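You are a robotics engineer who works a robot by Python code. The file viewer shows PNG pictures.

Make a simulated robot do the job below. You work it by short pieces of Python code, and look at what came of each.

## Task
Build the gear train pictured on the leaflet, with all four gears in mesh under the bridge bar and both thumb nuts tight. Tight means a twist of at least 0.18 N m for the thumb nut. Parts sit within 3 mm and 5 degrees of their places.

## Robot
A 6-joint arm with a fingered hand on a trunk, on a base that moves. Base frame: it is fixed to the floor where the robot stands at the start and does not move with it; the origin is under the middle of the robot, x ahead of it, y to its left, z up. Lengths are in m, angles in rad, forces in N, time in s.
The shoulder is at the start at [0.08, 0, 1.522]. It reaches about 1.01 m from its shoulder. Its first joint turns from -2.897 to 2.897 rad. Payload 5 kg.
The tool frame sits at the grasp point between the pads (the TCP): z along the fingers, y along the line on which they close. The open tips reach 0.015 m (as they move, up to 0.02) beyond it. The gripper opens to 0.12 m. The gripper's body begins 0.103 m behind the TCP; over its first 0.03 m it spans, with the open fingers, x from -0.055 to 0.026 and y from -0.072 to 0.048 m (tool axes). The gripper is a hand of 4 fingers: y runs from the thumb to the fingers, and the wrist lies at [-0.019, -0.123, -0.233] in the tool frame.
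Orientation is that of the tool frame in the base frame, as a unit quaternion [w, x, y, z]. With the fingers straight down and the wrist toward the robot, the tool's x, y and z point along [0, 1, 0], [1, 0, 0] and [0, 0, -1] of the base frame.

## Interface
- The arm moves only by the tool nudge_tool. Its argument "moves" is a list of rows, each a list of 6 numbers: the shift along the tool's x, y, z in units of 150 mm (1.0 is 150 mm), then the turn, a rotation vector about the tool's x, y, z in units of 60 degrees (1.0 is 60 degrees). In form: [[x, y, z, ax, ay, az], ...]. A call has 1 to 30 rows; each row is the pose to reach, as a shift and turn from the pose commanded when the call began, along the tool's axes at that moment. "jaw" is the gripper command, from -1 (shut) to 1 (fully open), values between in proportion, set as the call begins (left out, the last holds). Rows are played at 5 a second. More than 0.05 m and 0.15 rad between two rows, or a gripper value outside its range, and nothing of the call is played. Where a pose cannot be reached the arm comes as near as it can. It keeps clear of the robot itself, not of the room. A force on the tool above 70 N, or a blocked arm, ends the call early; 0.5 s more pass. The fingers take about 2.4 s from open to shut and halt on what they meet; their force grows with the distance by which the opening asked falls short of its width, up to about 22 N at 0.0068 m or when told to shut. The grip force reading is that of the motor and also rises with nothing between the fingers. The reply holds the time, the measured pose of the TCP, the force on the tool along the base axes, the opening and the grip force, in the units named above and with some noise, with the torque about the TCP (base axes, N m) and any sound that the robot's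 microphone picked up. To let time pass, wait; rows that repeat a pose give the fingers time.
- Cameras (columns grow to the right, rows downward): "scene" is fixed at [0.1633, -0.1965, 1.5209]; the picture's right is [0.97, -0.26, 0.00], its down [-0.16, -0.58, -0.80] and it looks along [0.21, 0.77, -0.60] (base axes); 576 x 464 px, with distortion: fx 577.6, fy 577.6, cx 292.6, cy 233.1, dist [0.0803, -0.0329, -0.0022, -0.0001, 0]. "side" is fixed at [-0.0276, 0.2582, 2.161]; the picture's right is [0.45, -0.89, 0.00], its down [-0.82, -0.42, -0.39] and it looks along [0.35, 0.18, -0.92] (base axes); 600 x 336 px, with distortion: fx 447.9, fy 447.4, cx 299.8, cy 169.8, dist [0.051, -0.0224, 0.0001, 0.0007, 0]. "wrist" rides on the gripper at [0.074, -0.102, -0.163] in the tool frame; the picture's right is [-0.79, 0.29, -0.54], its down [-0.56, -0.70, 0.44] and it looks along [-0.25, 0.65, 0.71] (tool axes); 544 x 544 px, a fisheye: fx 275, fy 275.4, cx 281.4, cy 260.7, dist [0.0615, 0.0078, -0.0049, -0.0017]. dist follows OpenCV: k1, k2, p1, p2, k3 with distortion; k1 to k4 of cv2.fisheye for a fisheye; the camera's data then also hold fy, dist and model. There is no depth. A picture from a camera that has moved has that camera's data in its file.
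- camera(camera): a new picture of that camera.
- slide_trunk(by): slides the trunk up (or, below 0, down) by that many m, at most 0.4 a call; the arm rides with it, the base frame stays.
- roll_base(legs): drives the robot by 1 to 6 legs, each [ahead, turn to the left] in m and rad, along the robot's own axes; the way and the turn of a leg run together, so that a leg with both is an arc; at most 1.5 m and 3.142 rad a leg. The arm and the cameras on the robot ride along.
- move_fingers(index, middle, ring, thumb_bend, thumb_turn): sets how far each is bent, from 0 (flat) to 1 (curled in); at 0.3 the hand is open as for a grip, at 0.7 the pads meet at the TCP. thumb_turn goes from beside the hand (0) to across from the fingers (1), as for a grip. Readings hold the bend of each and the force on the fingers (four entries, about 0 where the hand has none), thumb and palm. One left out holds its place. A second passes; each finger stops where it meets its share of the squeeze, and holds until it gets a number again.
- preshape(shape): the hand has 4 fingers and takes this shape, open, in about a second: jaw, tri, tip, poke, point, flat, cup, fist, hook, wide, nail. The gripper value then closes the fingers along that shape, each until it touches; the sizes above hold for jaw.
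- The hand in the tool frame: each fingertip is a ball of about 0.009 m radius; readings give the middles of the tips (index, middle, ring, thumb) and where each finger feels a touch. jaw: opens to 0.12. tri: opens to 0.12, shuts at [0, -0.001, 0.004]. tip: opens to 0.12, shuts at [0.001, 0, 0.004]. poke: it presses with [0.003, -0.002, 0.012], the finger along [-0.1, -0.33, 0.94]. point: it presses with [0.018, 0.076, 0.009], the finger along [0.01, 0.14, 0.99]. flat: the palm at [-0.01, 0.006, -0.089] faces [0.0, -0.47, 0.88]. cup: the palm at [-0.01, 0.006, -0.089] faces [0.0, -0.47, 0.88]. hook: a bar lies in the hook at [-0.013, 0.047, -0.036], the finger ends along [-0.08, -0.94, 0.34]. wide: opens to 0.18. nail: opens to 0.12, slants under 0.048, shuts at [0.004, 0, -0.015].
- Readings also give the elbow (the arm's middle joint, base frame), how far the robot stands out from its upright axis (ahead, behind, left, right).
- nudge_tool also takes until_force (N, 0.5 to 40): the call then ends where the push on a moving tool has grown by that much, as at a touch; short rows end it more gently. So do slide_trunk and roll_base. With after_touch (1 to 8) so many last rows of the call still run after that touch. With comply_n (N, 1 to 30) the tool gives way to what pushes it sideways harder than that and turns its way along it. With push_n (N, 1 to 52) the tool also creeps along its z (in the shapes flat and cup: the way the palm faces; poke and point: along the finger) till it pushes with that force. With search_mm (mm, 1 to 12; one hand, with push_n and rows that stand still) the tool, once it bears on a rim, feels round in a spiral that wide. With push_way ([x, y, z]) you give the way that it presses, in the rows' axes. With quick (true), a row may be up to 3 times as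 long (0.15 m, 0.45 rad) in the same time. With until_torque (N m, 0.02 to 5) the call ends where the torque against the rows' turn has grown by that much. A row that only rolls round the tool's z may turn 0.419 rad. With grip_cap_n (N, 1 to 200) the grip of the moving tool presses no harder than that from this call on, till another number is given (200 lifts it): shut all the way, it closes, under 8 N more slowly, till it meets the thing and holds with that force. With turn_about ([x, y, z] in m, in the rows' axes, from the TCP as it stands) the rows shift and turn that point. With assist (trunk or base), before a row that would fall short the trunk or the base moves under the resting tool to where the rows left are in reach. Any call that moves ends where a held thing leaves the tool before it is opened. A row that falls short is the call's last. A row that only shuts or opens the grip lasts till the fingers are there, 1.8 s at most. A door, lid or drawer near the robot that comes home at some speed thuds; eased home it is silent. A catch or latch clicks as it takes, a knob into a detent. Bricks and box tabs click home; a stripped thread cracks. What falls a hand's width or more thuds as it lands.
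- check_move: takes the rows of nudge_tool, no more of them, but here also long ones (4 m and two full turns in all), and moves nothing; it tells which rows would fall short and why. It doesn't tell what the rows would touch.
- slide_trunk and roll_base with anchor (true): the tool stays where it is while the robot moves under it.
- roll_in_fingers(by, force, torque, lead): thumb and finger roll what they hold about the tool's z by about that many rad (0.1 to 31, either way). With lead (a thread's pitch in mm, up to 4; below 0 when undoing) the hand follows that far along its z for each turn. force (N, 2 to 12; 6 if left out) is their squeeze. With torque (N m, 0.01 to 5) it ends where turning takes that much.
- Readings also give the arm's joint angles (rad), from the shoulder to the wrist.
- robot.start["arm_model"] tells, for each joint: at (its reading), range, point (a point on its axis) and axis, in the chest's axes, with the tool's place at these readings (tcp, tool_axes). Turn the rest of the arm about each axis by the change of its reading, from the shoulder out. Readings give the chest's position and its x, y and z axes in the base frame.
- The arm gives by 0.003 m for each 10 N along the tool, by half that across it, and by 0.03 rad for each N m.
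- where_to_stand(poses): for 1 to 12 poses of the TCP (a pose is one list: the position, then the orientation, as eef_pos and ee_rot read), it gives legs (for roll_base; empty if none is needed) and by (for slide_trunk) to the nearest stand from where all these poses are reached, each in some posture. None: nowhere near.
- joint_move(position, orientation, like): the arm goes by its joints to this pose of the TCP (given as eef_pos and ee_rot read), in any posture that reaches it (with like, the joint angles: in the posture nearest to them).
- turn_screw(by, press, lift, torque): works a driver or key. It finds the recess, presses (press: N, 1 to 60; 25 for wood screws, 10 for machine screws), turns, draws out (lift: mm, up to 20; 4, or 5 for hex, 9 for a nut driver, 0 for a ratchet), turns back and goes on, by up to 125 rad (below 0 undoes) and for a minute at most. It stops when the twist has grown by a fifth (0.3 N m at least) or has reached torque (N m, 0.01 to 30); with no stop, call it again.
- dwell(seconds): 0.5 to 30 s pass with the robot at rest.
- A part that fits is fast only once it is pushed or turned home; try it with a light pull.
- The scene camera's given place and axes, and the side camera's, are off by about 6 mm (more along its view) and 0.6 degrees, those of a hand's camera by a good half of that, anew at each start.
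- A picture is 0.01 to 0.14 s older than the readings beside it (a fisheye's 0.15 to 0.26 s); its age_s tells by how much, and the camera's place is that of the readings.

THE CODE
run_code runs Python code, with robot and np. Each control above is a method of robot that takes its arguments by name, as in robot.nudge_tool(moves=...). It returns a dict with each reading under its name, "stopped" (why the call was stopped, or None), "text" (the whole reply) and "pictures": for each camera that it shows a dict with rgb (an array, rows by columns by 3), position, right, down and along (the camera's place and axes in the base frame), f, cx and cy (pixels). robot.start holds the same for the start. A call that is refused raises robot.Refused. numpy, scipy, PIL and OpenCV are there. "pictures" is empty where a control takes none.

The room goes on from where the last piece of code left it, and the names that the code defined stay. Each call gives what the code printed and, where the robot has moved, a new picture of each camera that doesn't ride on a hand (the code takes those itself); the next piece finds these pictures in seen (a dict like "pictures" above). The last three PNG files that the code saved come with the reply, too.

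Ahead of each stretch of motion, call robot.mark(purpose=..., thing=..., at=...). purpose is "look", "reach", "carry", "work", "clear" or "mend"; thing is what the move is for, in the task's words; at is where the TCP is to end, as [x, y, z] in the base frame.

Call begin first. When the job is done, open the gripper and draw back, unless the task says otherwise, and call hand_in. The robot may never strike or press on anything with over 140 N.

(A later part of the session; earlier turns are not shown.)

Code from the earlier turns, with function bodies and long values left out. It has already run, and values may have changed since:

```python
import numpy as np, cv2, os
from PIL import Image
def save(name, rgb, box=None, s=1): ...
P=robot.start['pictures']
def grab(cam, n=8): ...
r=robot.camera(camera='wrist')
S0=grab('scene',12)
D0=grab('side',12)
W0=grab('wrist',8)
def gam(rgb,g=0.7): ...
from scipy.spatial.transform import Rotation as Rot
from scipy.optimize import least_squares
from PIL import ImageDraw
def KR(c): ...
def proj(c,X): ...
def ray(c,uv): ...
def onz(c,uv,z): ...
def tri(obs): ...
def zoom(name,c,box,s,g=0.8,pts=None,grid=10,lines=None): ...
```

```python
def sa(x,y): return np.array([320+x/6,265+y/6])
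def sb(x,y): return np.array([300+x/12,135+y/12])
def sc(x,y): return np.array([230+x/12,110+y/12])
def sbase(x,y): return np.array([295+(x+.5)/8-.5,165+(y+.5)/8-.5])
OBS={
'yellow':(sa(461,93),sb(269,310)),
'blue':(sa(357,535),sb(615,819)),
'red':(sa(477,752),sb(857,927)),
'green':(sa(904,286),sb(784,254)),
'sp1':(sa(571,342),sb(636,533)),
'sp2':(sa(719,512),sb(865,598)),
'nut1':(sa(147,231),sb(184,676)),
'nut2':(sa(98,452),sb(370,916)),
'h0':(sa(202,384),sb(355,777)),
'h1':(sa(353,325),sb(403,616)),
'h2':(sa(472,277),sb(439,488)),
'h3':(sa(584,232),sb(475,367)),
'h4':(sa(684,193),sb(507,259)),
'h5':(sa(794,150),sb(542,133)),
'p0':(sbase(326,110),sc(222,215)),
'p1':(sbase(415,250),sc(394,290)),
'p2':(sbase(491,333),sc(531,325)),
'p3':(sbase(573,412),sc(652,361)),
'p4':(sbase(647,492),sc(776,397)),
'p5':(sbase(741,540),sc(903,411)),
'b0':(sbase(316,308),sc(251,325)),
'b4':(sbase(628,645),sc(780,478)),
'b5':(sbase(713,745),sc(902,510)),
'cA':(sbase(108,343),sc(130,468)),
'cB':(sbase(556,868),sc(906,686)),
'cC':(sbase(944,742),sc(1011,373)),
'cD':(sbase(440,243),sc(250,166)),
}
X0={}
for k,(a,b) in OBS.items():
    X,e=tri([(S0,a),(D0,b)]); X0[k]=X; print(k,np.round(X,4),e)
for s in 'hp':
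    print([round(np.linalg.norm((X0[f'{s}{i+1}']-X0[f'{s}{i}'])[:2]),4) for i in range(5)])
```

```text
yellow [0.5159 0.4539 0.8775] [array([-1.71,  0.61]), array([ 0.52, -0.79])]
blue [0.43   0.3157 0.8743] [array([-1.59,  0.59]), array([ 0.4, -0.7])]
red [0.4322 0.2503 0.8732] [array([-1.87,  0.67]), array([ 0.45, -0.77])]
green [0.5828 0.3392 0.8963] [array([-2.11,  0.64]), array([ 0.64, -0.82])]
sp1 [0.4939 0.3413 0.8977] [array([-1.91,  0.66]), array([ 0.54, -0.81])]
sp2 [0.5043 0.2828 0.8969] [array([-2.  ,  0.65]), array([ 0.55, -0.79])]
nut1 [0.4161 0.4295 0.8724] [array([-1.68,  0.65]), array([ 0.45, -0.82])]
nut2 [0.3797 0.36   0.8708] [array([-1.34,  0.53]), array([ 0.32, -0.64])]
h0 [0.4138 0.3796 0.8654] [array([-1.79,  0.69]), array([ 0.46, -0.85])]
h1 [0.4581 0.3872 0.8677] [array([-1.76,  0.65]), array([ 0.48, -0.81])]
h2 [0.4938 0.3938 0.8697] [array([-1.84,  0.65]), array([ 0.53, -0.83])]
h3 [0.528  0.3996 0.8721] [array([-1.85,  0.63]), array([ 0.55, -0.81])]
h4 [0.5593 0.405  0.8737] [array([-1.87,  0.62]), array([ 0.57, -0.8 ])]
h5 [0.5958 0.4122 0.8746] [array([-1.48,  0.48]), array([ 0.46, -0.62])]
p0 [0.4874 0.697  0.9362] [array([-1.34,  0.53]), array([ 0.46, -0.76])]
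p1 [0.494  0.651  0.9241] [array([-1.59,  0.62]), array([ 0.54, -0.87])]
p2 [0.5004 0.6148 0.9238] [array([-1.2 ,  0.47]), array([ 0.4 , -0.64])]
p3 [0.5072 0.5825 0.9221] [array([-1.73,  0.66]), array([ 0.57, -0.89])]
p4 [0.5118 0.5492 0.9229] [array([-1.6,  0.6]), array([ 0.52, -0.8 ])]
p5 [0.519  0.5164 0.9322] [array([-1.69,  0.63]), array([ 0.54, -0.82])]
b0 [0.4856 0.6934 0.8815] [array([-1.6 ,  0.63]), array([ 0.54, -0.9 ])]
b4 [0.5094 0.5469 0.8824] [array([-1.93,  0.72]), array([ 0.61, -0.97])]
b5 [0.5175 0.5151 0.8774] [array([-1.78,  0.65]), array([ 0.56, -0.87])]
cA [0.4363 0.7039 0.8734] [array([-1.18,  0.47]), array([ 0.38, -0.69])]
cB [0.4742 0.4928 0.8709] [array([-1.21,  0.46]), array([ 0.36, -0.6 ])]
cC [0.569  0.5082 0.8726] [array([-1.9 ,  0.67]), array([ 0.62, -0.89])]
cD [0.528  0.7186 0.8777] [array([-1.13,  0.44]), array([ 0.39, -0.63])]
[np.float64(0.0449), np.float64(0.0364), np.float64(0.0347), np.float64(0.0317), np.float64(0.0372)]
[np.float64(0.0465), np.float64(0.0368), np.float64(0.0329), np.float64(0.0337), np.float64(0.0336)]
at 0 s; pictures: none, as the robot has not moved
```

```python
AM=robot.start['arm_model']
q0=np.array(AM['at']); JP=np.array(AM['point']); JA=np.array(AM['axis']); RNG=np.array(AM['range'])
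T0p=np.array(AM['tcp']); T0R=np.array(AM['tool_axes']).T
def fk(q,pts=False):
    R=np.eye(3); t=np.zeros(3); P=[]
    for i in range(7):
        P.append(R@JP[i]+t)
        if i==2: continue
        Ri=Rot.from_rotvec(JA[i]/np.linalg.norm(JA[i])*(q[i]-q0[i])).as_matrix()
        t=R@(JP[i]-Ri@JP[i])+t; R=R@Ri
    if pts: return np.array(P)
    return R@T0p+t,R@T0R
def Rdown(yawdeg):
    a=np.radians(yawdeg); y=np.array([np.cos(a),np.sin(a),0]); z=np.array([0,0,-1.]); return np.c_[np.cross(y,z),y,z]
idx=[0,1,3,4,5,6]
def ik(p,R,chest,qi):
    def f(x):
        q=np.zeros(7); q[idx]=x; a,b=fk(q)
        return np.r_[a+chest-p,0.3*Rot.from_matrix(b@R.T).as_rotvec()]
    s=least_squares(f,np.array(qi)[idx]); q=np.zeros(7); q[idx]=s.x
    return q,np.linalg.norm(s.fun)
def quat(R):
    x,y,z,w=Rot.from_matrix(R).as_quat(); return [w,x,y,z]
def q2R(q): return Rot.from_quat([q[1],q[2],q[3],q[0]]).as_matrix()
tests={'yel':(0.516,0.454,0.875),'red':(0.432,0.25,0.875),'green':(0.583,0.339,0.89),'nut2':(0.38,0.36,0.87),'p0':(0.487,0.697,0.93),'p0hi':(0.487,0.697,0.99),'p4':(0.512,0.549,0.89),'p4hi':(0.512,0.549,0.97),'bar':(0.5,0.395,0.875)}
for dz in (0,-0.1,-0.2,-0.3):
    ch=np.array([0.0007,0.0008,1.5211+dz]); print('dz',dz)
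    for k,p in tests.items():
        out=[]
        for yaw in (10,40,70,100):
            q,e=ik(np.array(p),Rdown(yaw),ch,q0)
            m=np.min(np.minimum(q-RNG[:,0],RNG[:,1]-q)[idx])
            out.append(f"{yaw}: e{e:.3f} m{m:+.2f} el{q[3]:.2f} w{q[5]:.2f} z{fk(q,True)[3][2]+ch[2]:.2f}")
        print(' ',k,' | '.join(out))
for uv in [(160,171),(384,438),(543,372),(240,221),(357,190),(461,262),(333,160)]:
    print(uv,np.round(onz(S0,uv,0.855),3))
print(robot.where_to_stand(poses=[list(p)+quat(Rdown(10)) for p in tests.values()]+[[0.5,0.395,0.875]+quat(Rdown(100))]))
```

```text
dz 0
  yel 10: e0.000 m+0.92 el1.18 w-1.09 z1.16 | 40: e0.000 m+1.08 el1.25 w-0.93 z1.15 | 70: e0.000 m+1.01 el1.15 w-1.00 z1.16 | 100: e0.000 m+0.81 el0.84 w-1.18 z1.20
  red 10: e0.000 m+0.73 el1.83 w-1.13 z1.11 | 40: e0.000 m+0.73 el1.84 w-1.03 z1.11 | 70: e0.000 m+0.76 el1.74 w-1.25 z1.11 | 100: e0.000 m+0.46 el1.57 w-1.55 z1.12
  green 10: e0.000 m+0.93 el1.37 w-1.07 z1.14 | 40: e0.000 m+1.00 el1.37 w-1.00 z1.14 | 70: e0.000 m+0.86 el1.21 w-1.15 z1.16 | 100: e0.000 m+0.65 el0.89 w-1.35 z1.20
  nut2 10: e0.000 m+0.76 el1.69 w-1.25 z1.11 | 40: e0.000 m+0.82 el1.75 w-1.02 z1.11 | 70: e0.000 m+0.87 el1.70 w-1.10 z1.11 | 100: e0.000 m+0.64 el1.55 w-1.36 z1.12
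  p0 10: e0.043 m+0.17 el0.21 w-0.85 z1.33 | 40: e0.019 m+0.17 el0.21 w-0.59 z1.33 | 70: e0.024 m+0.17 el0.21 w-0.54 z1.33 | 100: e0.053 m+0.17 el0.21 w-0.75 z1.33
  p0hi 10: e0.021 m+0.17 el0.21 w-0.95 z1.36 | 40: e0.000 m+0.39 el0.42 w-0.81 z1.32 | 70: e0.001 m+0.17 el0.21 w-0.66 z1.36 | 100: e0.032 m+0.17 el0.21 w-0.85 z1.36
  p4 10: e0.000 m+0.77 el0.81 w-1.03 z1.21 | 40: e0.000 m+0.93 el0.97 w-0.86 z1.19 | 70: e0.000 m+0.83 el0.86 w-0.87 z1.20 | 100: e0.001 m+0.17 el0.21 w-0.88 z1.30
  p4hi 10: e0.000 m+0.74 el1.11 w-1.26 z1.20 | 40: e0.000 m+0.90 el1.23 w-1.11 z1.18 | 70: e0.000 m+0.89 el1.15 w-1.12 z1.20 | 100: e0.000 m+0.77 el0.84 w-1.24 z1.24
  bar 10: e0.000 m+0.88 el1.40 w-1.13 z1.13 | 40: e0.000 m+1.03 el1.45 w-0.98 z1.13 | 70: e0.000 m+0.92 el1.35 w-1.09 z1.14 | 100: e0.000 m+0.70 el1.11 w-1.31 z1.16
dz -0.1
  yel 10: e0.000 m+0.66 el1.47 w-1.35 z1.06 | 40: e0.000 m+0.79 el1.53 w-1.22 z1.05 | 70: e0.000 m+0.74 el1.44 w-1.27 z1.06 | 100: e0.000 m+0.56 el1.20 w-1.45 z1.09
  red 10: e0.000 m+0.47 el2.10 w-1.41 z1.01 | 40: e0.000 m+0.46 el2.10 w-1.33 z1.01 | 70: e0.000 m+0.49 el2.00 w-1.51 z1.01 | 100: e0.000 m+0.23 el1.83 w-1.78 z1.02
  green 10: e0.000 m+0.66 el1.63 w-1.34 z1.04 | 40: e0.000 m+0.72 el1.63 w-1.28 z1.04 | 70: e0.000 m+0.60 el1.49 w-1.41 z1.06 | 100: e0.000 m+0.40 el1.22 w-1.60 z1.09
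  nut2 10: e0.000 m+0.50 el1.95 w-1.51 z1.01 | 40: e0.000 m+0.55 el2.01 w-1.32 z1.01 | 70: e0.000 m+0.60 el1.96 w-1.38 z1.01 | 100: e0.000 m+0.40 el1.81 w-1.61 z1.02
  p0 10: e0.009 m+0.17 el0.21 w-1.02 z1.28 | 40: e0.000 m+0.63 el0.67 w-0.98 z1.20 | 70: e0.000 m+0.56 el0.60 w-0.92 z1.21 | 100: e0.020 m+0.17 el0.21 w-0.91 z1.28
  p0hi 10: e0.000 m+0.46 el0.49 w-1.23 z1.26 | 40: e0.000 m+0.82 el0.85 w-1.16 z1.20 | 70: e0.000 m+0.77 el0.81 w-1.10 z1.21 | 100: e0.005 m+0.17 el0.21 w-1.01 z1.31
  p4 10: e0.000 m+0.69 el1.17 w-1.31 z1.10 | 40: e0.000 m+0.84 el1.28 w-1.16 z1.09 | 70: e0.000 m+0.84 el1.20 w-1.17 z1.10 | 100: e0.000 m+0.71 el0.91 w-1.30 z1.14
  p4hi 10: e0.000 m+0.51 el1.34 w-1.50 z1.11 | 40: e0.000 m+0.64 el1.44 w-1.37 z1.10 | 70: e0.000 m+0.64 el1.37 w-1.37 z1.11 | 100: e0.000 m+0.52 el1.12 w-1.48 z1.15
  bar 10: e0.000 m+0.62 el1.67 w-1.39 z1.03 | 40: e0.000 m+0.74 el1.71 w-1.27 z1.03 | 70: e0.000 m+0.65 el1.62 w-1.35 z1.04 | 100: e0.000 m+0.45 el1.41 w-1.55 z1.06
dz -0.2
  yel 10: e0.000 m+0.42 el1.66 w-1.59 z0.97 | 40: e0.000 m+0.52 el1.72 w-1.48 z0.96 | 70: e0.000 m+0.49 el1.63 w-1.52 z0.97 | 100: e0.000 m+0.34 el1.41 w-1.67 z1.00
  red 10: e0.000 m+0.26 el2.30 w-1.71 z0.91 | 40: e0.000 m+0.26 el2.31 w-1.65 z0.91 | 70: e0.000 m+0.22 el2.20 w-1.79 z0.92 | 100: e0.000 m-2.11 el4.67 w-1.83 z0.93
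  green 10: e0.000 m+0.41 el1.81 w-1.60 z0.96 | 40: e0.000 m+0.46 el1.81 w-1.55 z0.96 | 70: e0.000 m+0.37 el1.67 w-1.64 z0.97 | 100: e0.000 m+0.20 el1.42 w-1.81 z1.01
  nut2 10: e0.000 m+0.23 el2.15 w-1.77 z0.92 | 40: e0.000 m+0.35 el2.22 w-1.62 z0.92 | 70: e0.000 m+0.34 el2.16 w-1.67 z0.92 | 100: e0.000 m+0.16 el2.00 w-1.84 z0.93
  p0 10: e0.000 m+0.60 el0.64 w-1.34 z1.16 | 40: e0.000 m+0.76 el0.93 w-1.25 z1.11 | 70: e0.000 m+0.80 el0.89 w-1.20 z1.11 | 100: e0.000 m+0.35 el0.38 w-1.15 z1.20
  p0hi 10: e0.000 m+0.54 el0.75 w-1.47 z1.17 | 40: e0.000 m+0.63 el1.01 w-1.38 z1.12 | 70: e0.000 m+0.67 el0.97 w-1.33 z1.13 | 100: e0.000 m+0.55 el0.59 w-1.32 z1.20
  p4 10: e0.000 m+0.47 el1.37 w-1.54 z1.02 | 40: e0.000 m+0.59 el1.47 w-1.42 z1.00 | 70: e0.000 m+0.59 el1.40 w-1.42 z1.01 | 100: e0.000 m+0.48 el1.16 w-1.53 z1.05
  p4hi 10: e0.000 m+0.31 el1.47 w-1.70 z1.04 | 40: e0.000 m+0.41 el1.57 w-1.60 z1.02 | 70: e0.000 m+0.41 el1.50 w-1.59 z1.03 | 100: e0.000 m+0.33 el1.26 w-1.68 z1.07
  bar 10: e0.000 m+0.36 el1.86 w-1.64 z0.95 | 40: e0.000 m+0.46 el1.90 w-1.55 z0.94 | 70: e0.000 m+0.40 el1.81 w-1.61 z0.95 | 100: e0.000 m+0.24 el1.60 w-1.77 z0.98
dz -0.3
  yel 10: e0.000 m+0.19 el1.78 w-1.81 z0.90 | 40: e0.000 m+0.28 el1.84 w-1.73 z0.89 | 70: e0.000 m+0.26 el1.75 w-1.75 z0.90 | 100: e0.000 m+0.15 el1.53 w-1.86 z0.93
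  red 10: e0.000 m-0.03 el2.45 w-2.04 z0.83 | 40: e0.000 m+0.01 el2.45 w-2.00 z0.83 | 70: e0.000 m-1.80 el4.36 w-1.87 z0.84 | 100: e0.000 m-1.99 el4.55 w-2.05 z0.86
  green 10: e0.000 m+0.17 el1.91 w-1.84 z0.89 | 40: e0.000 m+0.21 el1.91 w-1.80 z0.89 | 70: e0.000 m+0.15 el1.77 w-1.85 z0.91 | 100: e0.000 m+0.02 el1.53 w-1.98 z0.94
  nut2 10: e0.000 m-0.04 el2.28 w-2.05 z0.84 | 40: e0.000 m+0.06 el2.35 w-1.95 z0.83 | 70: e0.000 m+0.04 el2.29 w-1.96 z0.84 | 100: e0.000 m-0.07 el2.13 w-2.07 z0.85
  p0 10: e0.000 m+0.47 el0.80 w-1.53 z1.08 | 40: e0.000 m+0.56 el1.04 w-1.45 z1.04 | 70: e0.000 m+0.60 el1.01 w-1.41 z1.04 | 100: e0.000 m+0.61 el0.64 w-1.39 z1.11
  p0hi 10: e0.000 m+0.39 el0.82 w-1.62 z1.11 | 40: e0.000 m+0.46 el1.06 w-1.54 z1.07 | 70: e0.000 m+0.51 el1.02 w-1.50 z1.07 | 100: e0.000 m+0.53 el0.67 w-1.48 z1.14
  p4 10: e0.000 m+0.27 el1.48 w-1.74 z0.95 | 40: e0.000 m+0.37 el1.58 w-1.64 z0.93 | 70: e0.000 m+0.37 el1.51 w-1.63 z0.94 | 100: e0.000 m+0.29 el1.28 w-1.71 z0.98
  p4hi 10: e0.000 m+0.13 el1.52 w-1.87 z0.98 | 40: e0.000 m+0.21 el1.62 w-1.80 z0.97 | 70: e0.000 m+0.22 el1.55 w-1.78 z0.98 | 100: e0.000 m+0.17 el1.32 w-1.84 z1.01
  bar 10: e0.000 m+0.12 el1.98 w-1.89 z0.87 | 40: e0.000 m+0.19 el2.02 w-1.81 z0.87 | 70: e0.000 m+0.16 el1.93 w-1.84 z0.88 | 100: e0.000 m+0.04 el1.72 w-1.96 z0.91
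(160, 171) [0.17  0.952 0.855]
(384, 438) [0.393 0.199 0.855]
(543, 372) [0.654 0.242 0.855]
(240, 221) [0.304 0.72  0.855]
(357, 190) [0.565 0.766 0.855]
(461, 262) [0.661 0.494 0.855]
(333, 160) [0.556 0.899 0.855]
{'stopped': None, 'text': 'legs: [[0.0, -1.571], [-0.15, 0.0], [0.0, 1.571]]\nby: -0.2', 'legs': [[0.0, -1.571], [-0.15, 0.0], [0.0, 1.571]], 'by': -0.2, 'pictures': {}}
at 0 s; pictures: scene, side
```

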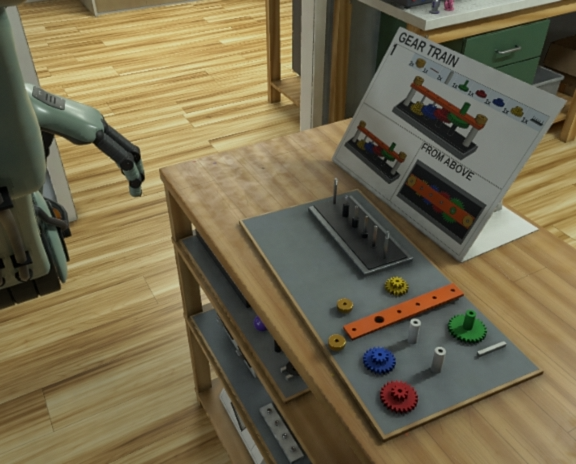

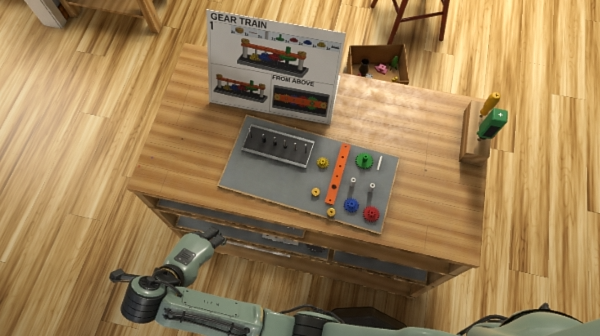

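```python
r=robot.camera(camera='wrist'); print(r.keys())
ps=[robot.camera(camera='wrist')['pictures']['wrist'] for i in range(10)]
print(np.array([np.r_[p['position'],p['along'],p['age_s']] for p in ps]))
print(np.std([p['rgb'].astype(float) for p in ps],0).mean())
from scipy.interpolate import CubicSpline
CMD={'p':np.array(robot.start['eef_pos'],float),'R':Rdown(0)}
LAST=dict(robot.start)
def yaw_of(R): return np.degrees(np.arctan2(R[1,1],R[0,1]))
def rows_for(poses):
    p0,R0=CMD['p'],CMD['R']
    return [list(map(float,np.r_[R0.T@(p-p0)/0.15,Rot.from_matrix(R0.T@R).as_rotvec()/np.radians(60)])) for p,R in poses]
def curve(way,R1,vmax=0.042,wmax=0.12,blend=0.03,nmin=3,rot=(0.0,1.0)):
    # polyline with rounded corners, eased at both ends
    P=[CMD['p']]+[np.array(w,float) for w in way]; pts=[P[0]]
    for i in range(1,len(P)-1):
        a,b,c=P[i-1],P[i],P[i+1]
        la,lc=np.linalg.norm(b-a),np.linalg.norm(c-b)
        ra=min(blend,la*(0.8 if i==1 else 0.5)); rc=min(blend,lc*(0.8 if i==len(P)-2 else 0.5))
        A=b+(a-b)/la*ra; C=b+(c-b)/lc*rc
        for t in np.linspace(0,1,15): pts.append((1-t)**2*A+2*t*(1-t)*b+t*t*C)
    pts.append(P[-1]); pts=np.array(pts)
    s=np.r_[0,np.cumsum(np.linalg.norm(np.diff(pts,axis=0),axis=1)+1e-9)]; L=s[-1]
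    rv=Rot.from_matrix(CMD['R'].T@R1).as_rotvec(); ang=np.linalg.norm(rv)
    for n in range(nmin,31):
        t=(np.arange(n)+0.5)/n; v=np.minimum(1,np.minimum(t,1-t)/0.28); v=np.sin(v*np.pi/2); u=np.cumsum(v)/v.sum()
        w=np.clip((u-rot[0])/(rot[1]-rot[0]),0,1)
        if np.diff(np.r_[0,u]).max()*L<=vmax and np.diff(np.r_[0,w]).max()*ang<=wmax: break
    return [(np.array([np.interp(ui*L,s,pts[:,k]) for k in range(3)]),CMD['R']@Rot.from_rotvec(rv*wi).as_matrix()) for ui,wi in zip(u,w)]
def show(r):
    R=q2R(r['ee_rot'])
    print('t',r['time'],'stop:',r['stopped'],'| pos',r['eef_pos'],'cmd',np.round(CMD['p'],4),'yaw %.2f'%yaw_of(R),'z',np.round(R[:,2],4),'F',r['force'],'T',r['torque'],'w',r['grip_width'],'gf',r['grip_force'],'ff',r['finger forces'])
    known=('time','eef_pos','ee_rot','force:','torque:','grip_','shape','bend','finger','joint','elbow','trunk','robot x','stands','chest')
    for l in r['text'].split('\n'):
        if not l.startswith(known): print('   >>',l)
def play(poses,**kw):
    global LAST
    r=robot.nudge_tool(moves=rows_for(poses),**kw); LAST=r
    CMD['p'],CMD['R']=poses[-1][0].copy(),poses[-1][1].copy()
    show(r); return r
path=curve([(0.30,0.52,1.11),(0.514,0.456,1.10)],Rdown(20),blend=0.1)
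print(len(path)); print(robot.check_move(moves=rows_for(path))['text'])
```

```text
dict_keys(['stopped', 'text', 'taken', 'pictures'])
[[-0.0492  0.66    1.2101  0.6528 -0.2516 -0.7144  0.21  ]
 [-0.0492  0.66    1.2101  0.6528 -0.2516 -0.7144  0.21  ]
 [-0.0492  0.66    1.2101  0.6528 -0.2516 -0.7144  0.21  ]
 [-0.0492  0.66    1.2101  0.6528 -0.2516 -0.7144  0.21  ]
 [-0.0492  0.66    1.2101  0.6528 -0.2516 -0.7144  0.21  ]
 [-0.0492  0.66    1.2101  0.6528 -0.2516 -0.7144  0.21  ]
 [-0.0492  0.66    1.2101  0.6528 -0.2516 -0.7144  0.21  ]
 [-0.0492  0.66    1.2101  0.6528 -0.2516 -0.7144  0.21  ]
 [-0.0492  0.66    1.2101  0.6528 -0.2516 -0.7144  0.21  ]
 [-0.0492  0.66    1.2101  0.6528 -0.2516 -0.7144  0.21  ]]
3.3606295678267295
15
every row is in reach
fingertips at the last pose, as now bent (base frame): [[0.576, 0.487, 1.096], [0.584, 0.467, 1.095], [0.592, 0.446, 1.1], [0.45, 0.432, 1.097]]
at 0 s; pictures: scene, side
```

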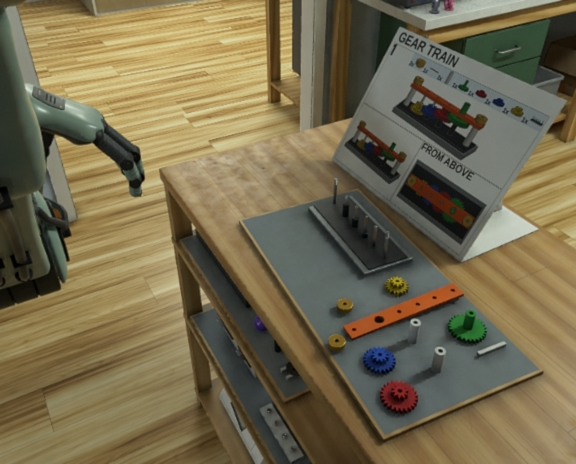

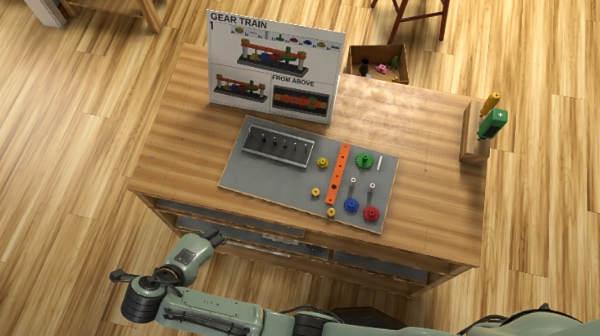

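```python
robot.mark(purpose='reach',thing='yellow gear',at=[0.516,0.454,0.875])
r=robot.preshape(shape='tri'); show(r); print(r['fingertips'],r['bend'])
def jaw(w): return float(np.clip(w/0.06-1,-1,1))
r=play(path,jaw=jaw(0.046)); print(r['fingertips'],r['bend'],r['chest position'],r['joint angles'])
VIEWS={'W0':W0,'S0':S0,'D0':D0}
def snap(name,cam='wrist',n=8):
    c=grab(cam,n); c['tcp']=np.array(LAST['eef_pos']); c['R']=q2R(LAST['ee_rot']); c['tips']=np.array(LAST['fingertips']); VIEWS[name]=c; return c
W1=snap('W1'); S1=snap('S1','scene'); D1=snap('D1','side')
print(W1['position'],S1['position'],D1['position'])
zoom('w.png',W1,(0,0,544,544),2,grid=50)
```

```text
t 0.9 stop: None | pos [0.0518, 0.5857, 1.0481] cmd [0.0519 0.5857 1.0481] yaw 0.00 z [ 0.  0. -1.] F [0.5, 0.3, -1.7] T [0.0, 0.02, -0.01] w 0.1184 gf 0.1 ff [0.0, 0.0, 0.0, 0.0, 0.0, 0.0]
[[0.0107, 0.0681, 0.0037], [-0.012, 0.0687, 0.0051], [-0.033, -0.0076, -0.0629], [0.0003, -0.0695, 0.0022]] [0.31, 0.3, 0.94, 0.3, 0.97]
t 4.4 stop: None | pos [0.5148, 0.4561, 1.0991] cmd [0.514 0.456 1.1  ] yaw 20.04 z [ 0.0016 -0.0011 -1.    ] F [0.2, -0.2, -0.1] T [0.03, 0.01, 0.02] w 0.046 gf 0.0 ff [0.0, 0.0, 0.0, 0.0, 0.0, 0.1]
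[[0.0117, 0.0324, 0.0051], [-0.0128, 0.0323, 0.0053], [-0.0325, -0.0078, -0.0651], [0.0006, -0.0328, 0.0032]] [0.55, 0.55, 0.95, 0.55, 1.0] [0.0005, 0.0008, 1.5211] [-0.881, 0.447, 0.0, 1.728, -0.311, -1.597, 0.431]
[0.3934 0.4919 1.2621] [ 0.1633 -0.1965  1.5209] [-0.0276  0.2582  2.161 ]
at 4 s; pictures: scene, side, w.png
```

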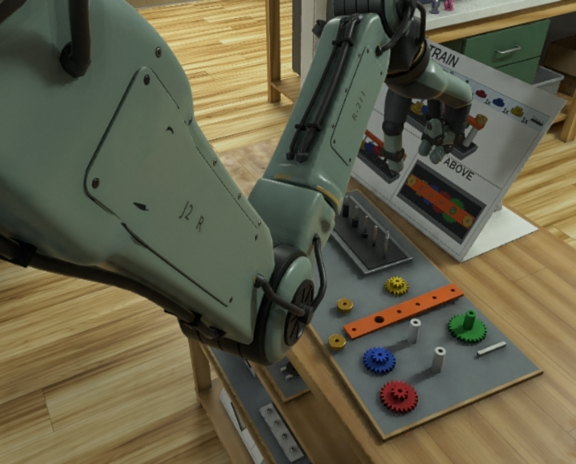

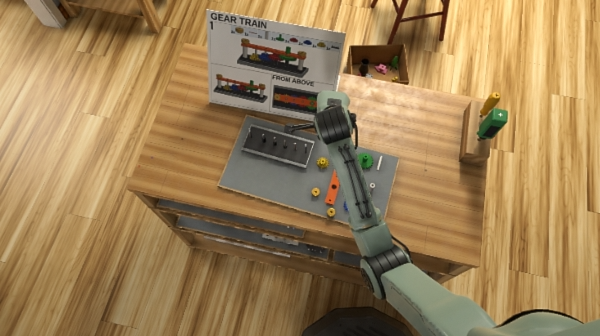

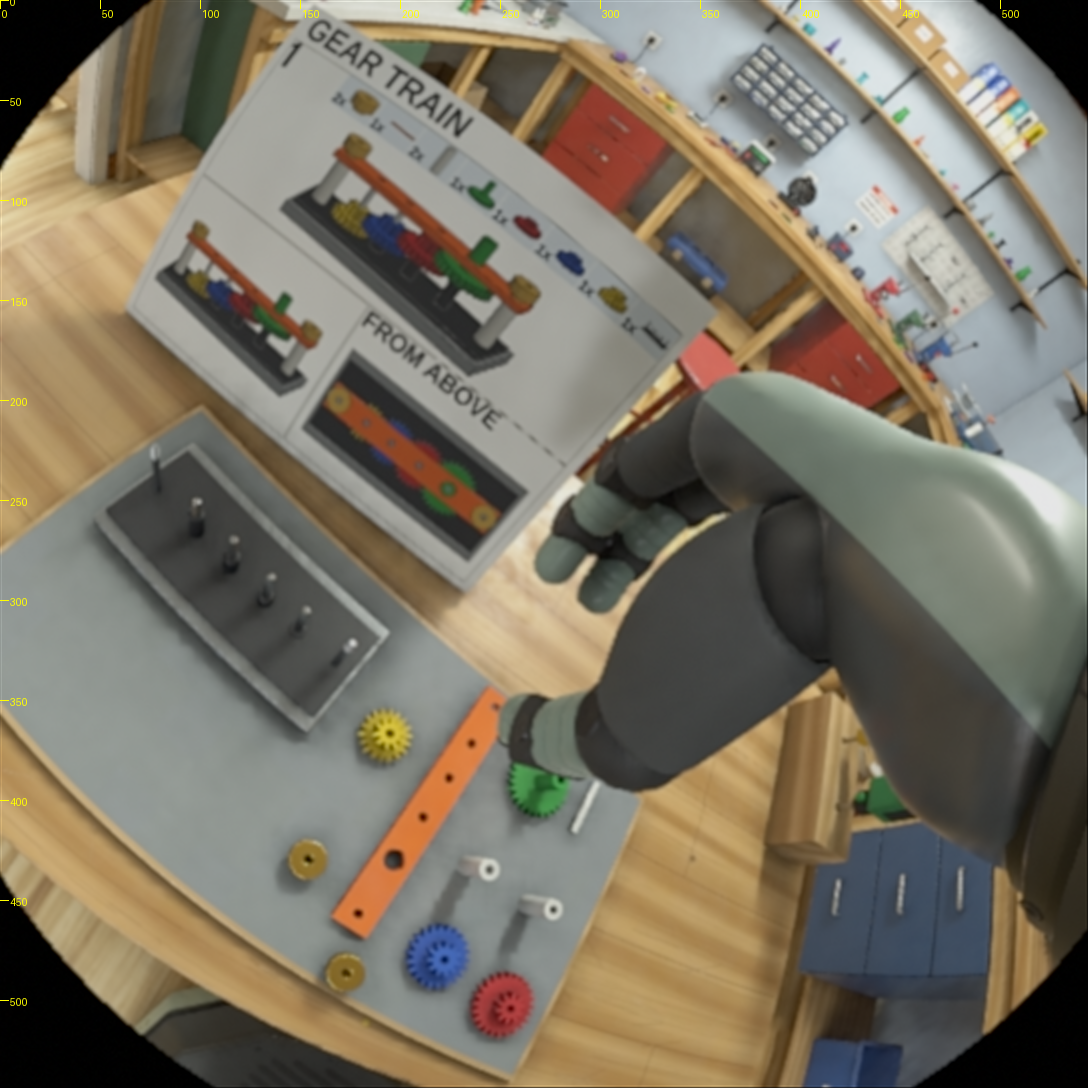

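```python
r=robot.slide_trunk(by=-0.13); LAST=r; CMD['p']=CMD['p']+[0,0,-0.13]; show(r); print(r['chest position'],r['elbow'])
W2=snap('W2'); S2=snap('S2','scene'); D2=snap('D2','side')
print(W2['position'],S2['position'],D2['position'])
zoom('w.png',W2,(0,0,544,544),2,grid=50)
```

```text
t 6.5 stop: None | pos [0.5149, 0.4553, 0.9704] cmd [0.514 0.456 0.97 ] yaw 20.04 z [ 0.0016 -0.0011 -1.    ] F [-0.3, -0.6, 0.2] T [-0.01, 0.01, 0.01] w 0.046 gf 0.1 ff [0.0, 0.0, 0.0, 0.1, 0.0, 0.0]
[-0.0007, -0.0008, 1.3914] [0.2122, 0.163, 1.0423]
[0.393  0.4896 1.1336] [ 0.1633 -0.1965  1.5209] [-0.0276  0.2582  2.161 ]
at 6 s; pictures: scene, side, w.png
```

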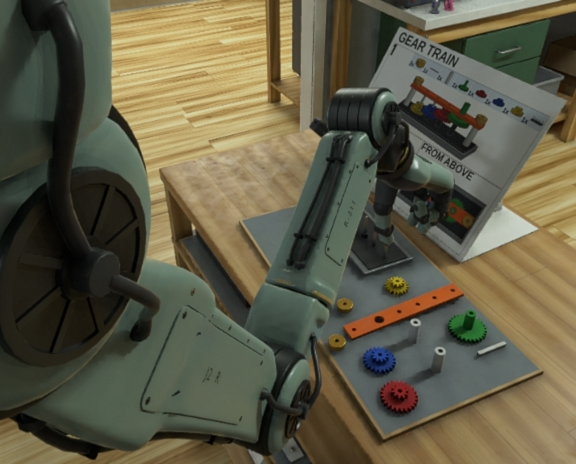

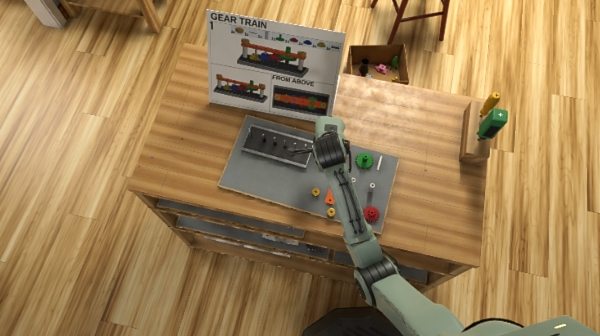

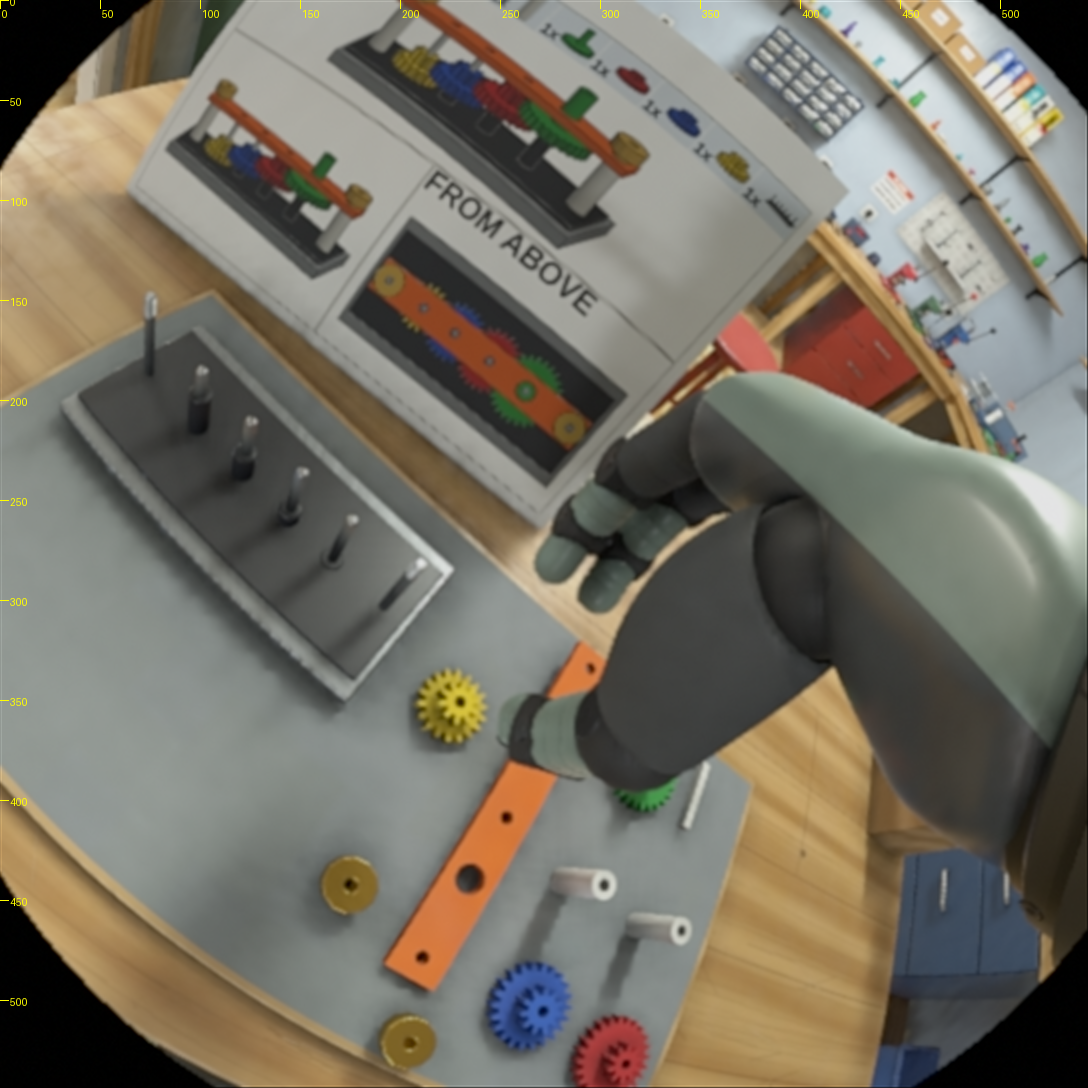

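```python
W0['tcp']=np.array(robot.start['eef_pos']); W0['R']=q2R(robot.start['ee_rot']); W0['tips']=np.array(robot.start['fingertips'])
for c in (W0,W1,W2):
    K,R=KR(c); print(np.round(c['R'].T@(c['position']-c['tcp']),4), np.round((R@c['R']).ravel(),4))
print(LAST['text'])
q=np.array(LAST['joint angles']); print(fk(q)[0]+np.array([0,0,LAST['chest position'][2]]))
zoom('a.png',W2,(20,135,250,385),4.5)
zoom('b.png',W2,(150,310,370,544),4.5)
zoom('c.png',W1,(35,205,305,530),3.5)
```

```text
[ 0.0743 -0.1011 -0.162 ] [-0.7898  0.2882 -0.5415 -0.5594 -0.7005  0.4431 -0.2516  0.6529  0.7145]
[ 0.075  -0.1016 -0.1632] [-0.7903  0.2883 -0.5407 -0.5589 -0.7007  0.4434 -0.251   0.6526  0.7149]
[ 0.0737 -0.1026 -0.1634] [-0.7911  0.2863 -0.5406 -0.5579 -0.7002  0.4456 -0.2509  0.6541  0.7136]
time: 6.5
eef_pos: [0.5149, 0.4553, 0.9704]
ee_rot: [0.001, 0.573, 0.819, 0.0]
force: [-0.3, -0.6, 0.2]
torque: [-0.01, 0.01, 0.01]
grip_width: 0.046
grip_force: 0.1
shape: tri
bend: [0.55, 0.55, 0.95, 0.55, 1.0]
finger forces: [0.0, 0.0, 0.0, 0.1, 0.0, 0.0]
fingertips: [[0.0117, 0.0324, 0.0051], [-0.0128, 0.0323, 0.0053], [-0.0325, -0.0078, -0.0651], [0.0006, -0.0328, 0.0032]]
joint angles: [-0.881, 0.447, 0.0, 1.731, -0.312, -1.599, 0.431]
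elbow: [0.2122, 0.163, 1.0423]
trunk travel left (down, up): [-0.671, 0.169]
robot x, y, heading: [-0.0007, 0.0024, 0.003]
stands out: [0.594, 0.296, 0.502, 0.338]
chest position: [-0.0007, -0.0008, 1.3914]
chest axes: [[1.0, 0.0, 0.0001], [0.0, 1.0, 0.0], [-0.0001, 0.0, 1.0]]
[0.51521059 0.45504404 0.97053189]
at 6 s; pictures: a.png, b.png, c.png
```

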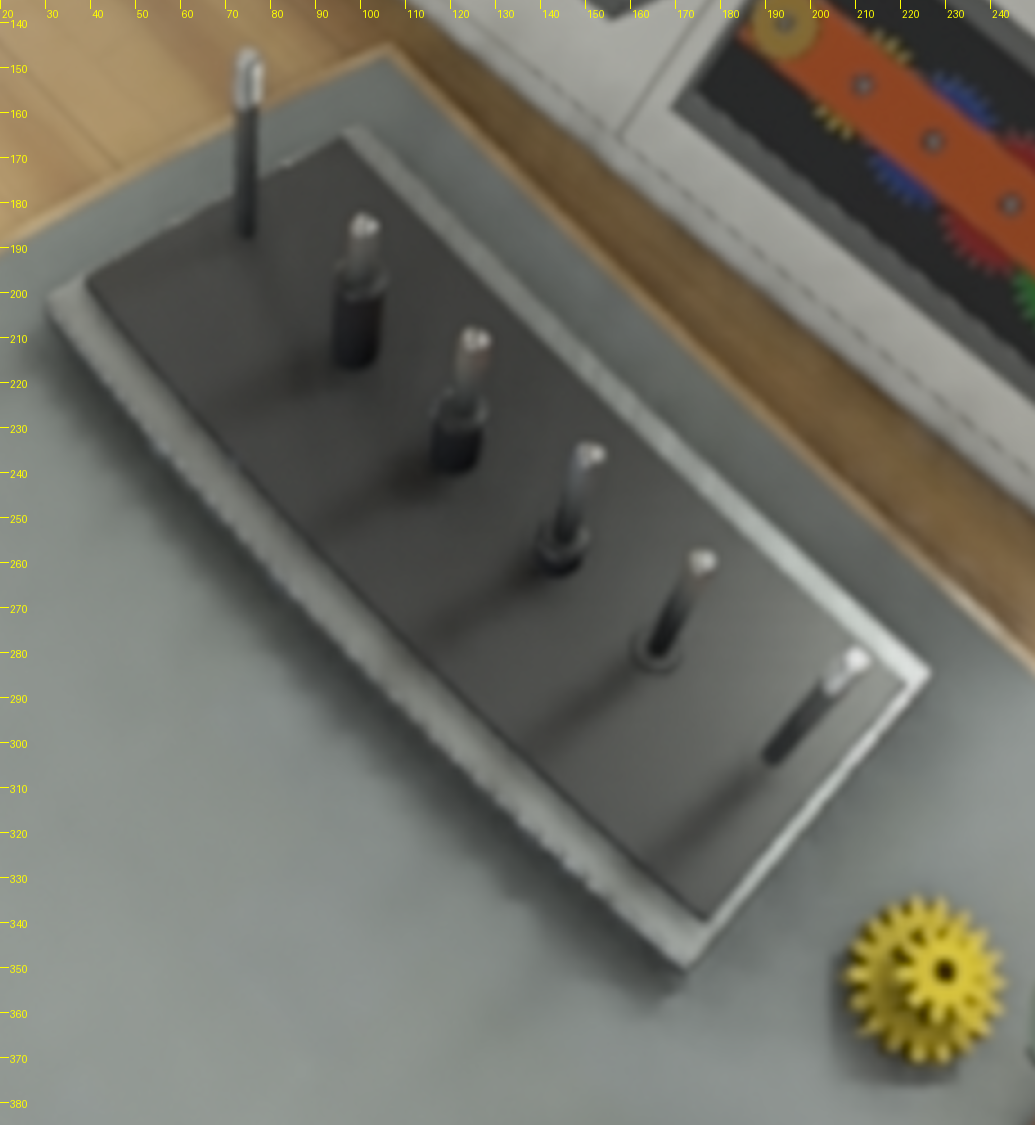

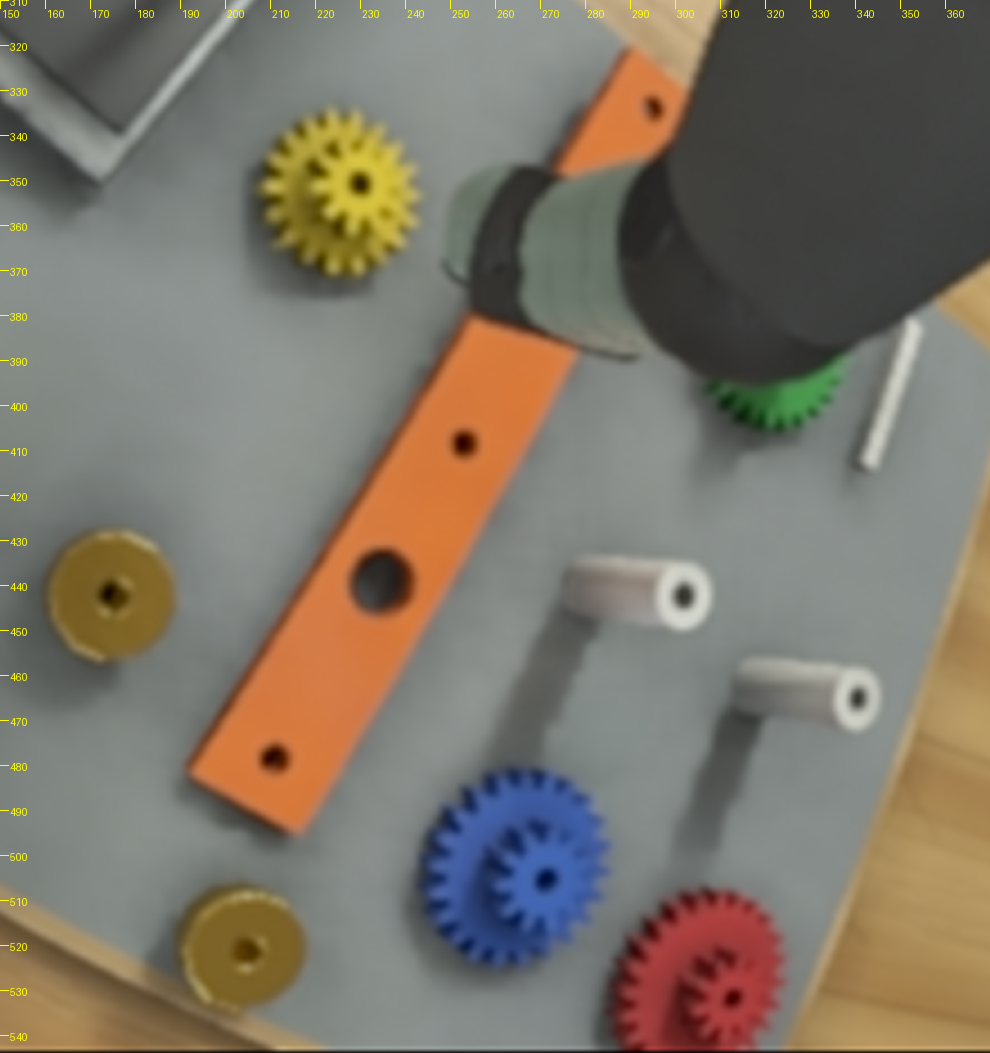

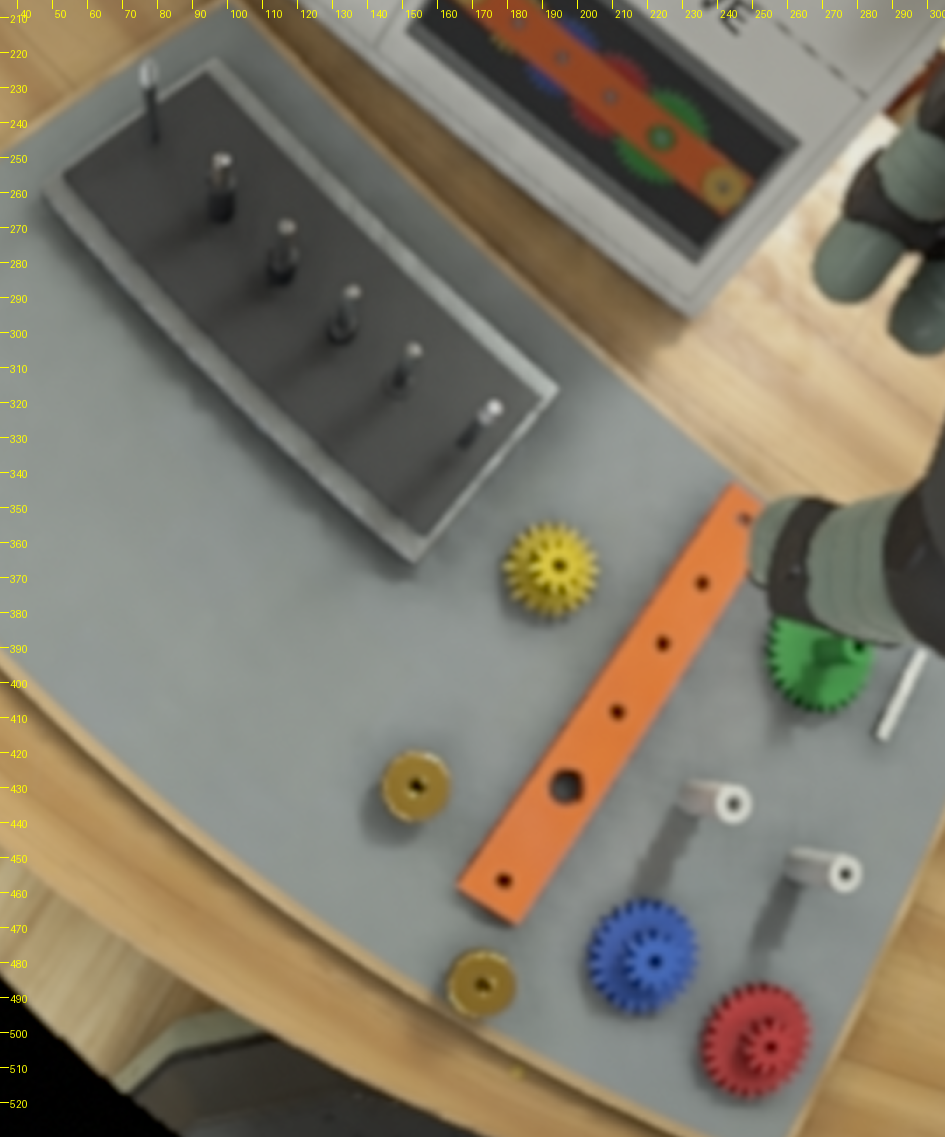

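```python
def tips_w(c): return c['tcp']+c['tips']@c['R'].T
def circ_ball(c,X,r=0.009):
    d=X-c['position']; d/=np.linalg.norm(d); a=np.cross(d,[0,0,1.]); a/=np.linalg.norm(a); b=np.cross(d,a)
    t=np.linspace(0,2*np.pi,40); return proj(c,X+r*(np.outer(np.cos(t),a)+np.outer(np.sin(t),b)))
T=tips_w(W2)
zoom('a.png',W2,(235,240,345,400),7,lines=[circ_ball(W2,T[i]) for i in (0,1,3)])
zoom('b.png',S2,(360,180,460,270),10,lines=[circ_ball(S2,T[i]) for i in (0,1,3)])
zoom('c.png',W0,(190,110,350,260),7)
```

```text
at 6 s; pictures: a.png, b.png, c.png
```

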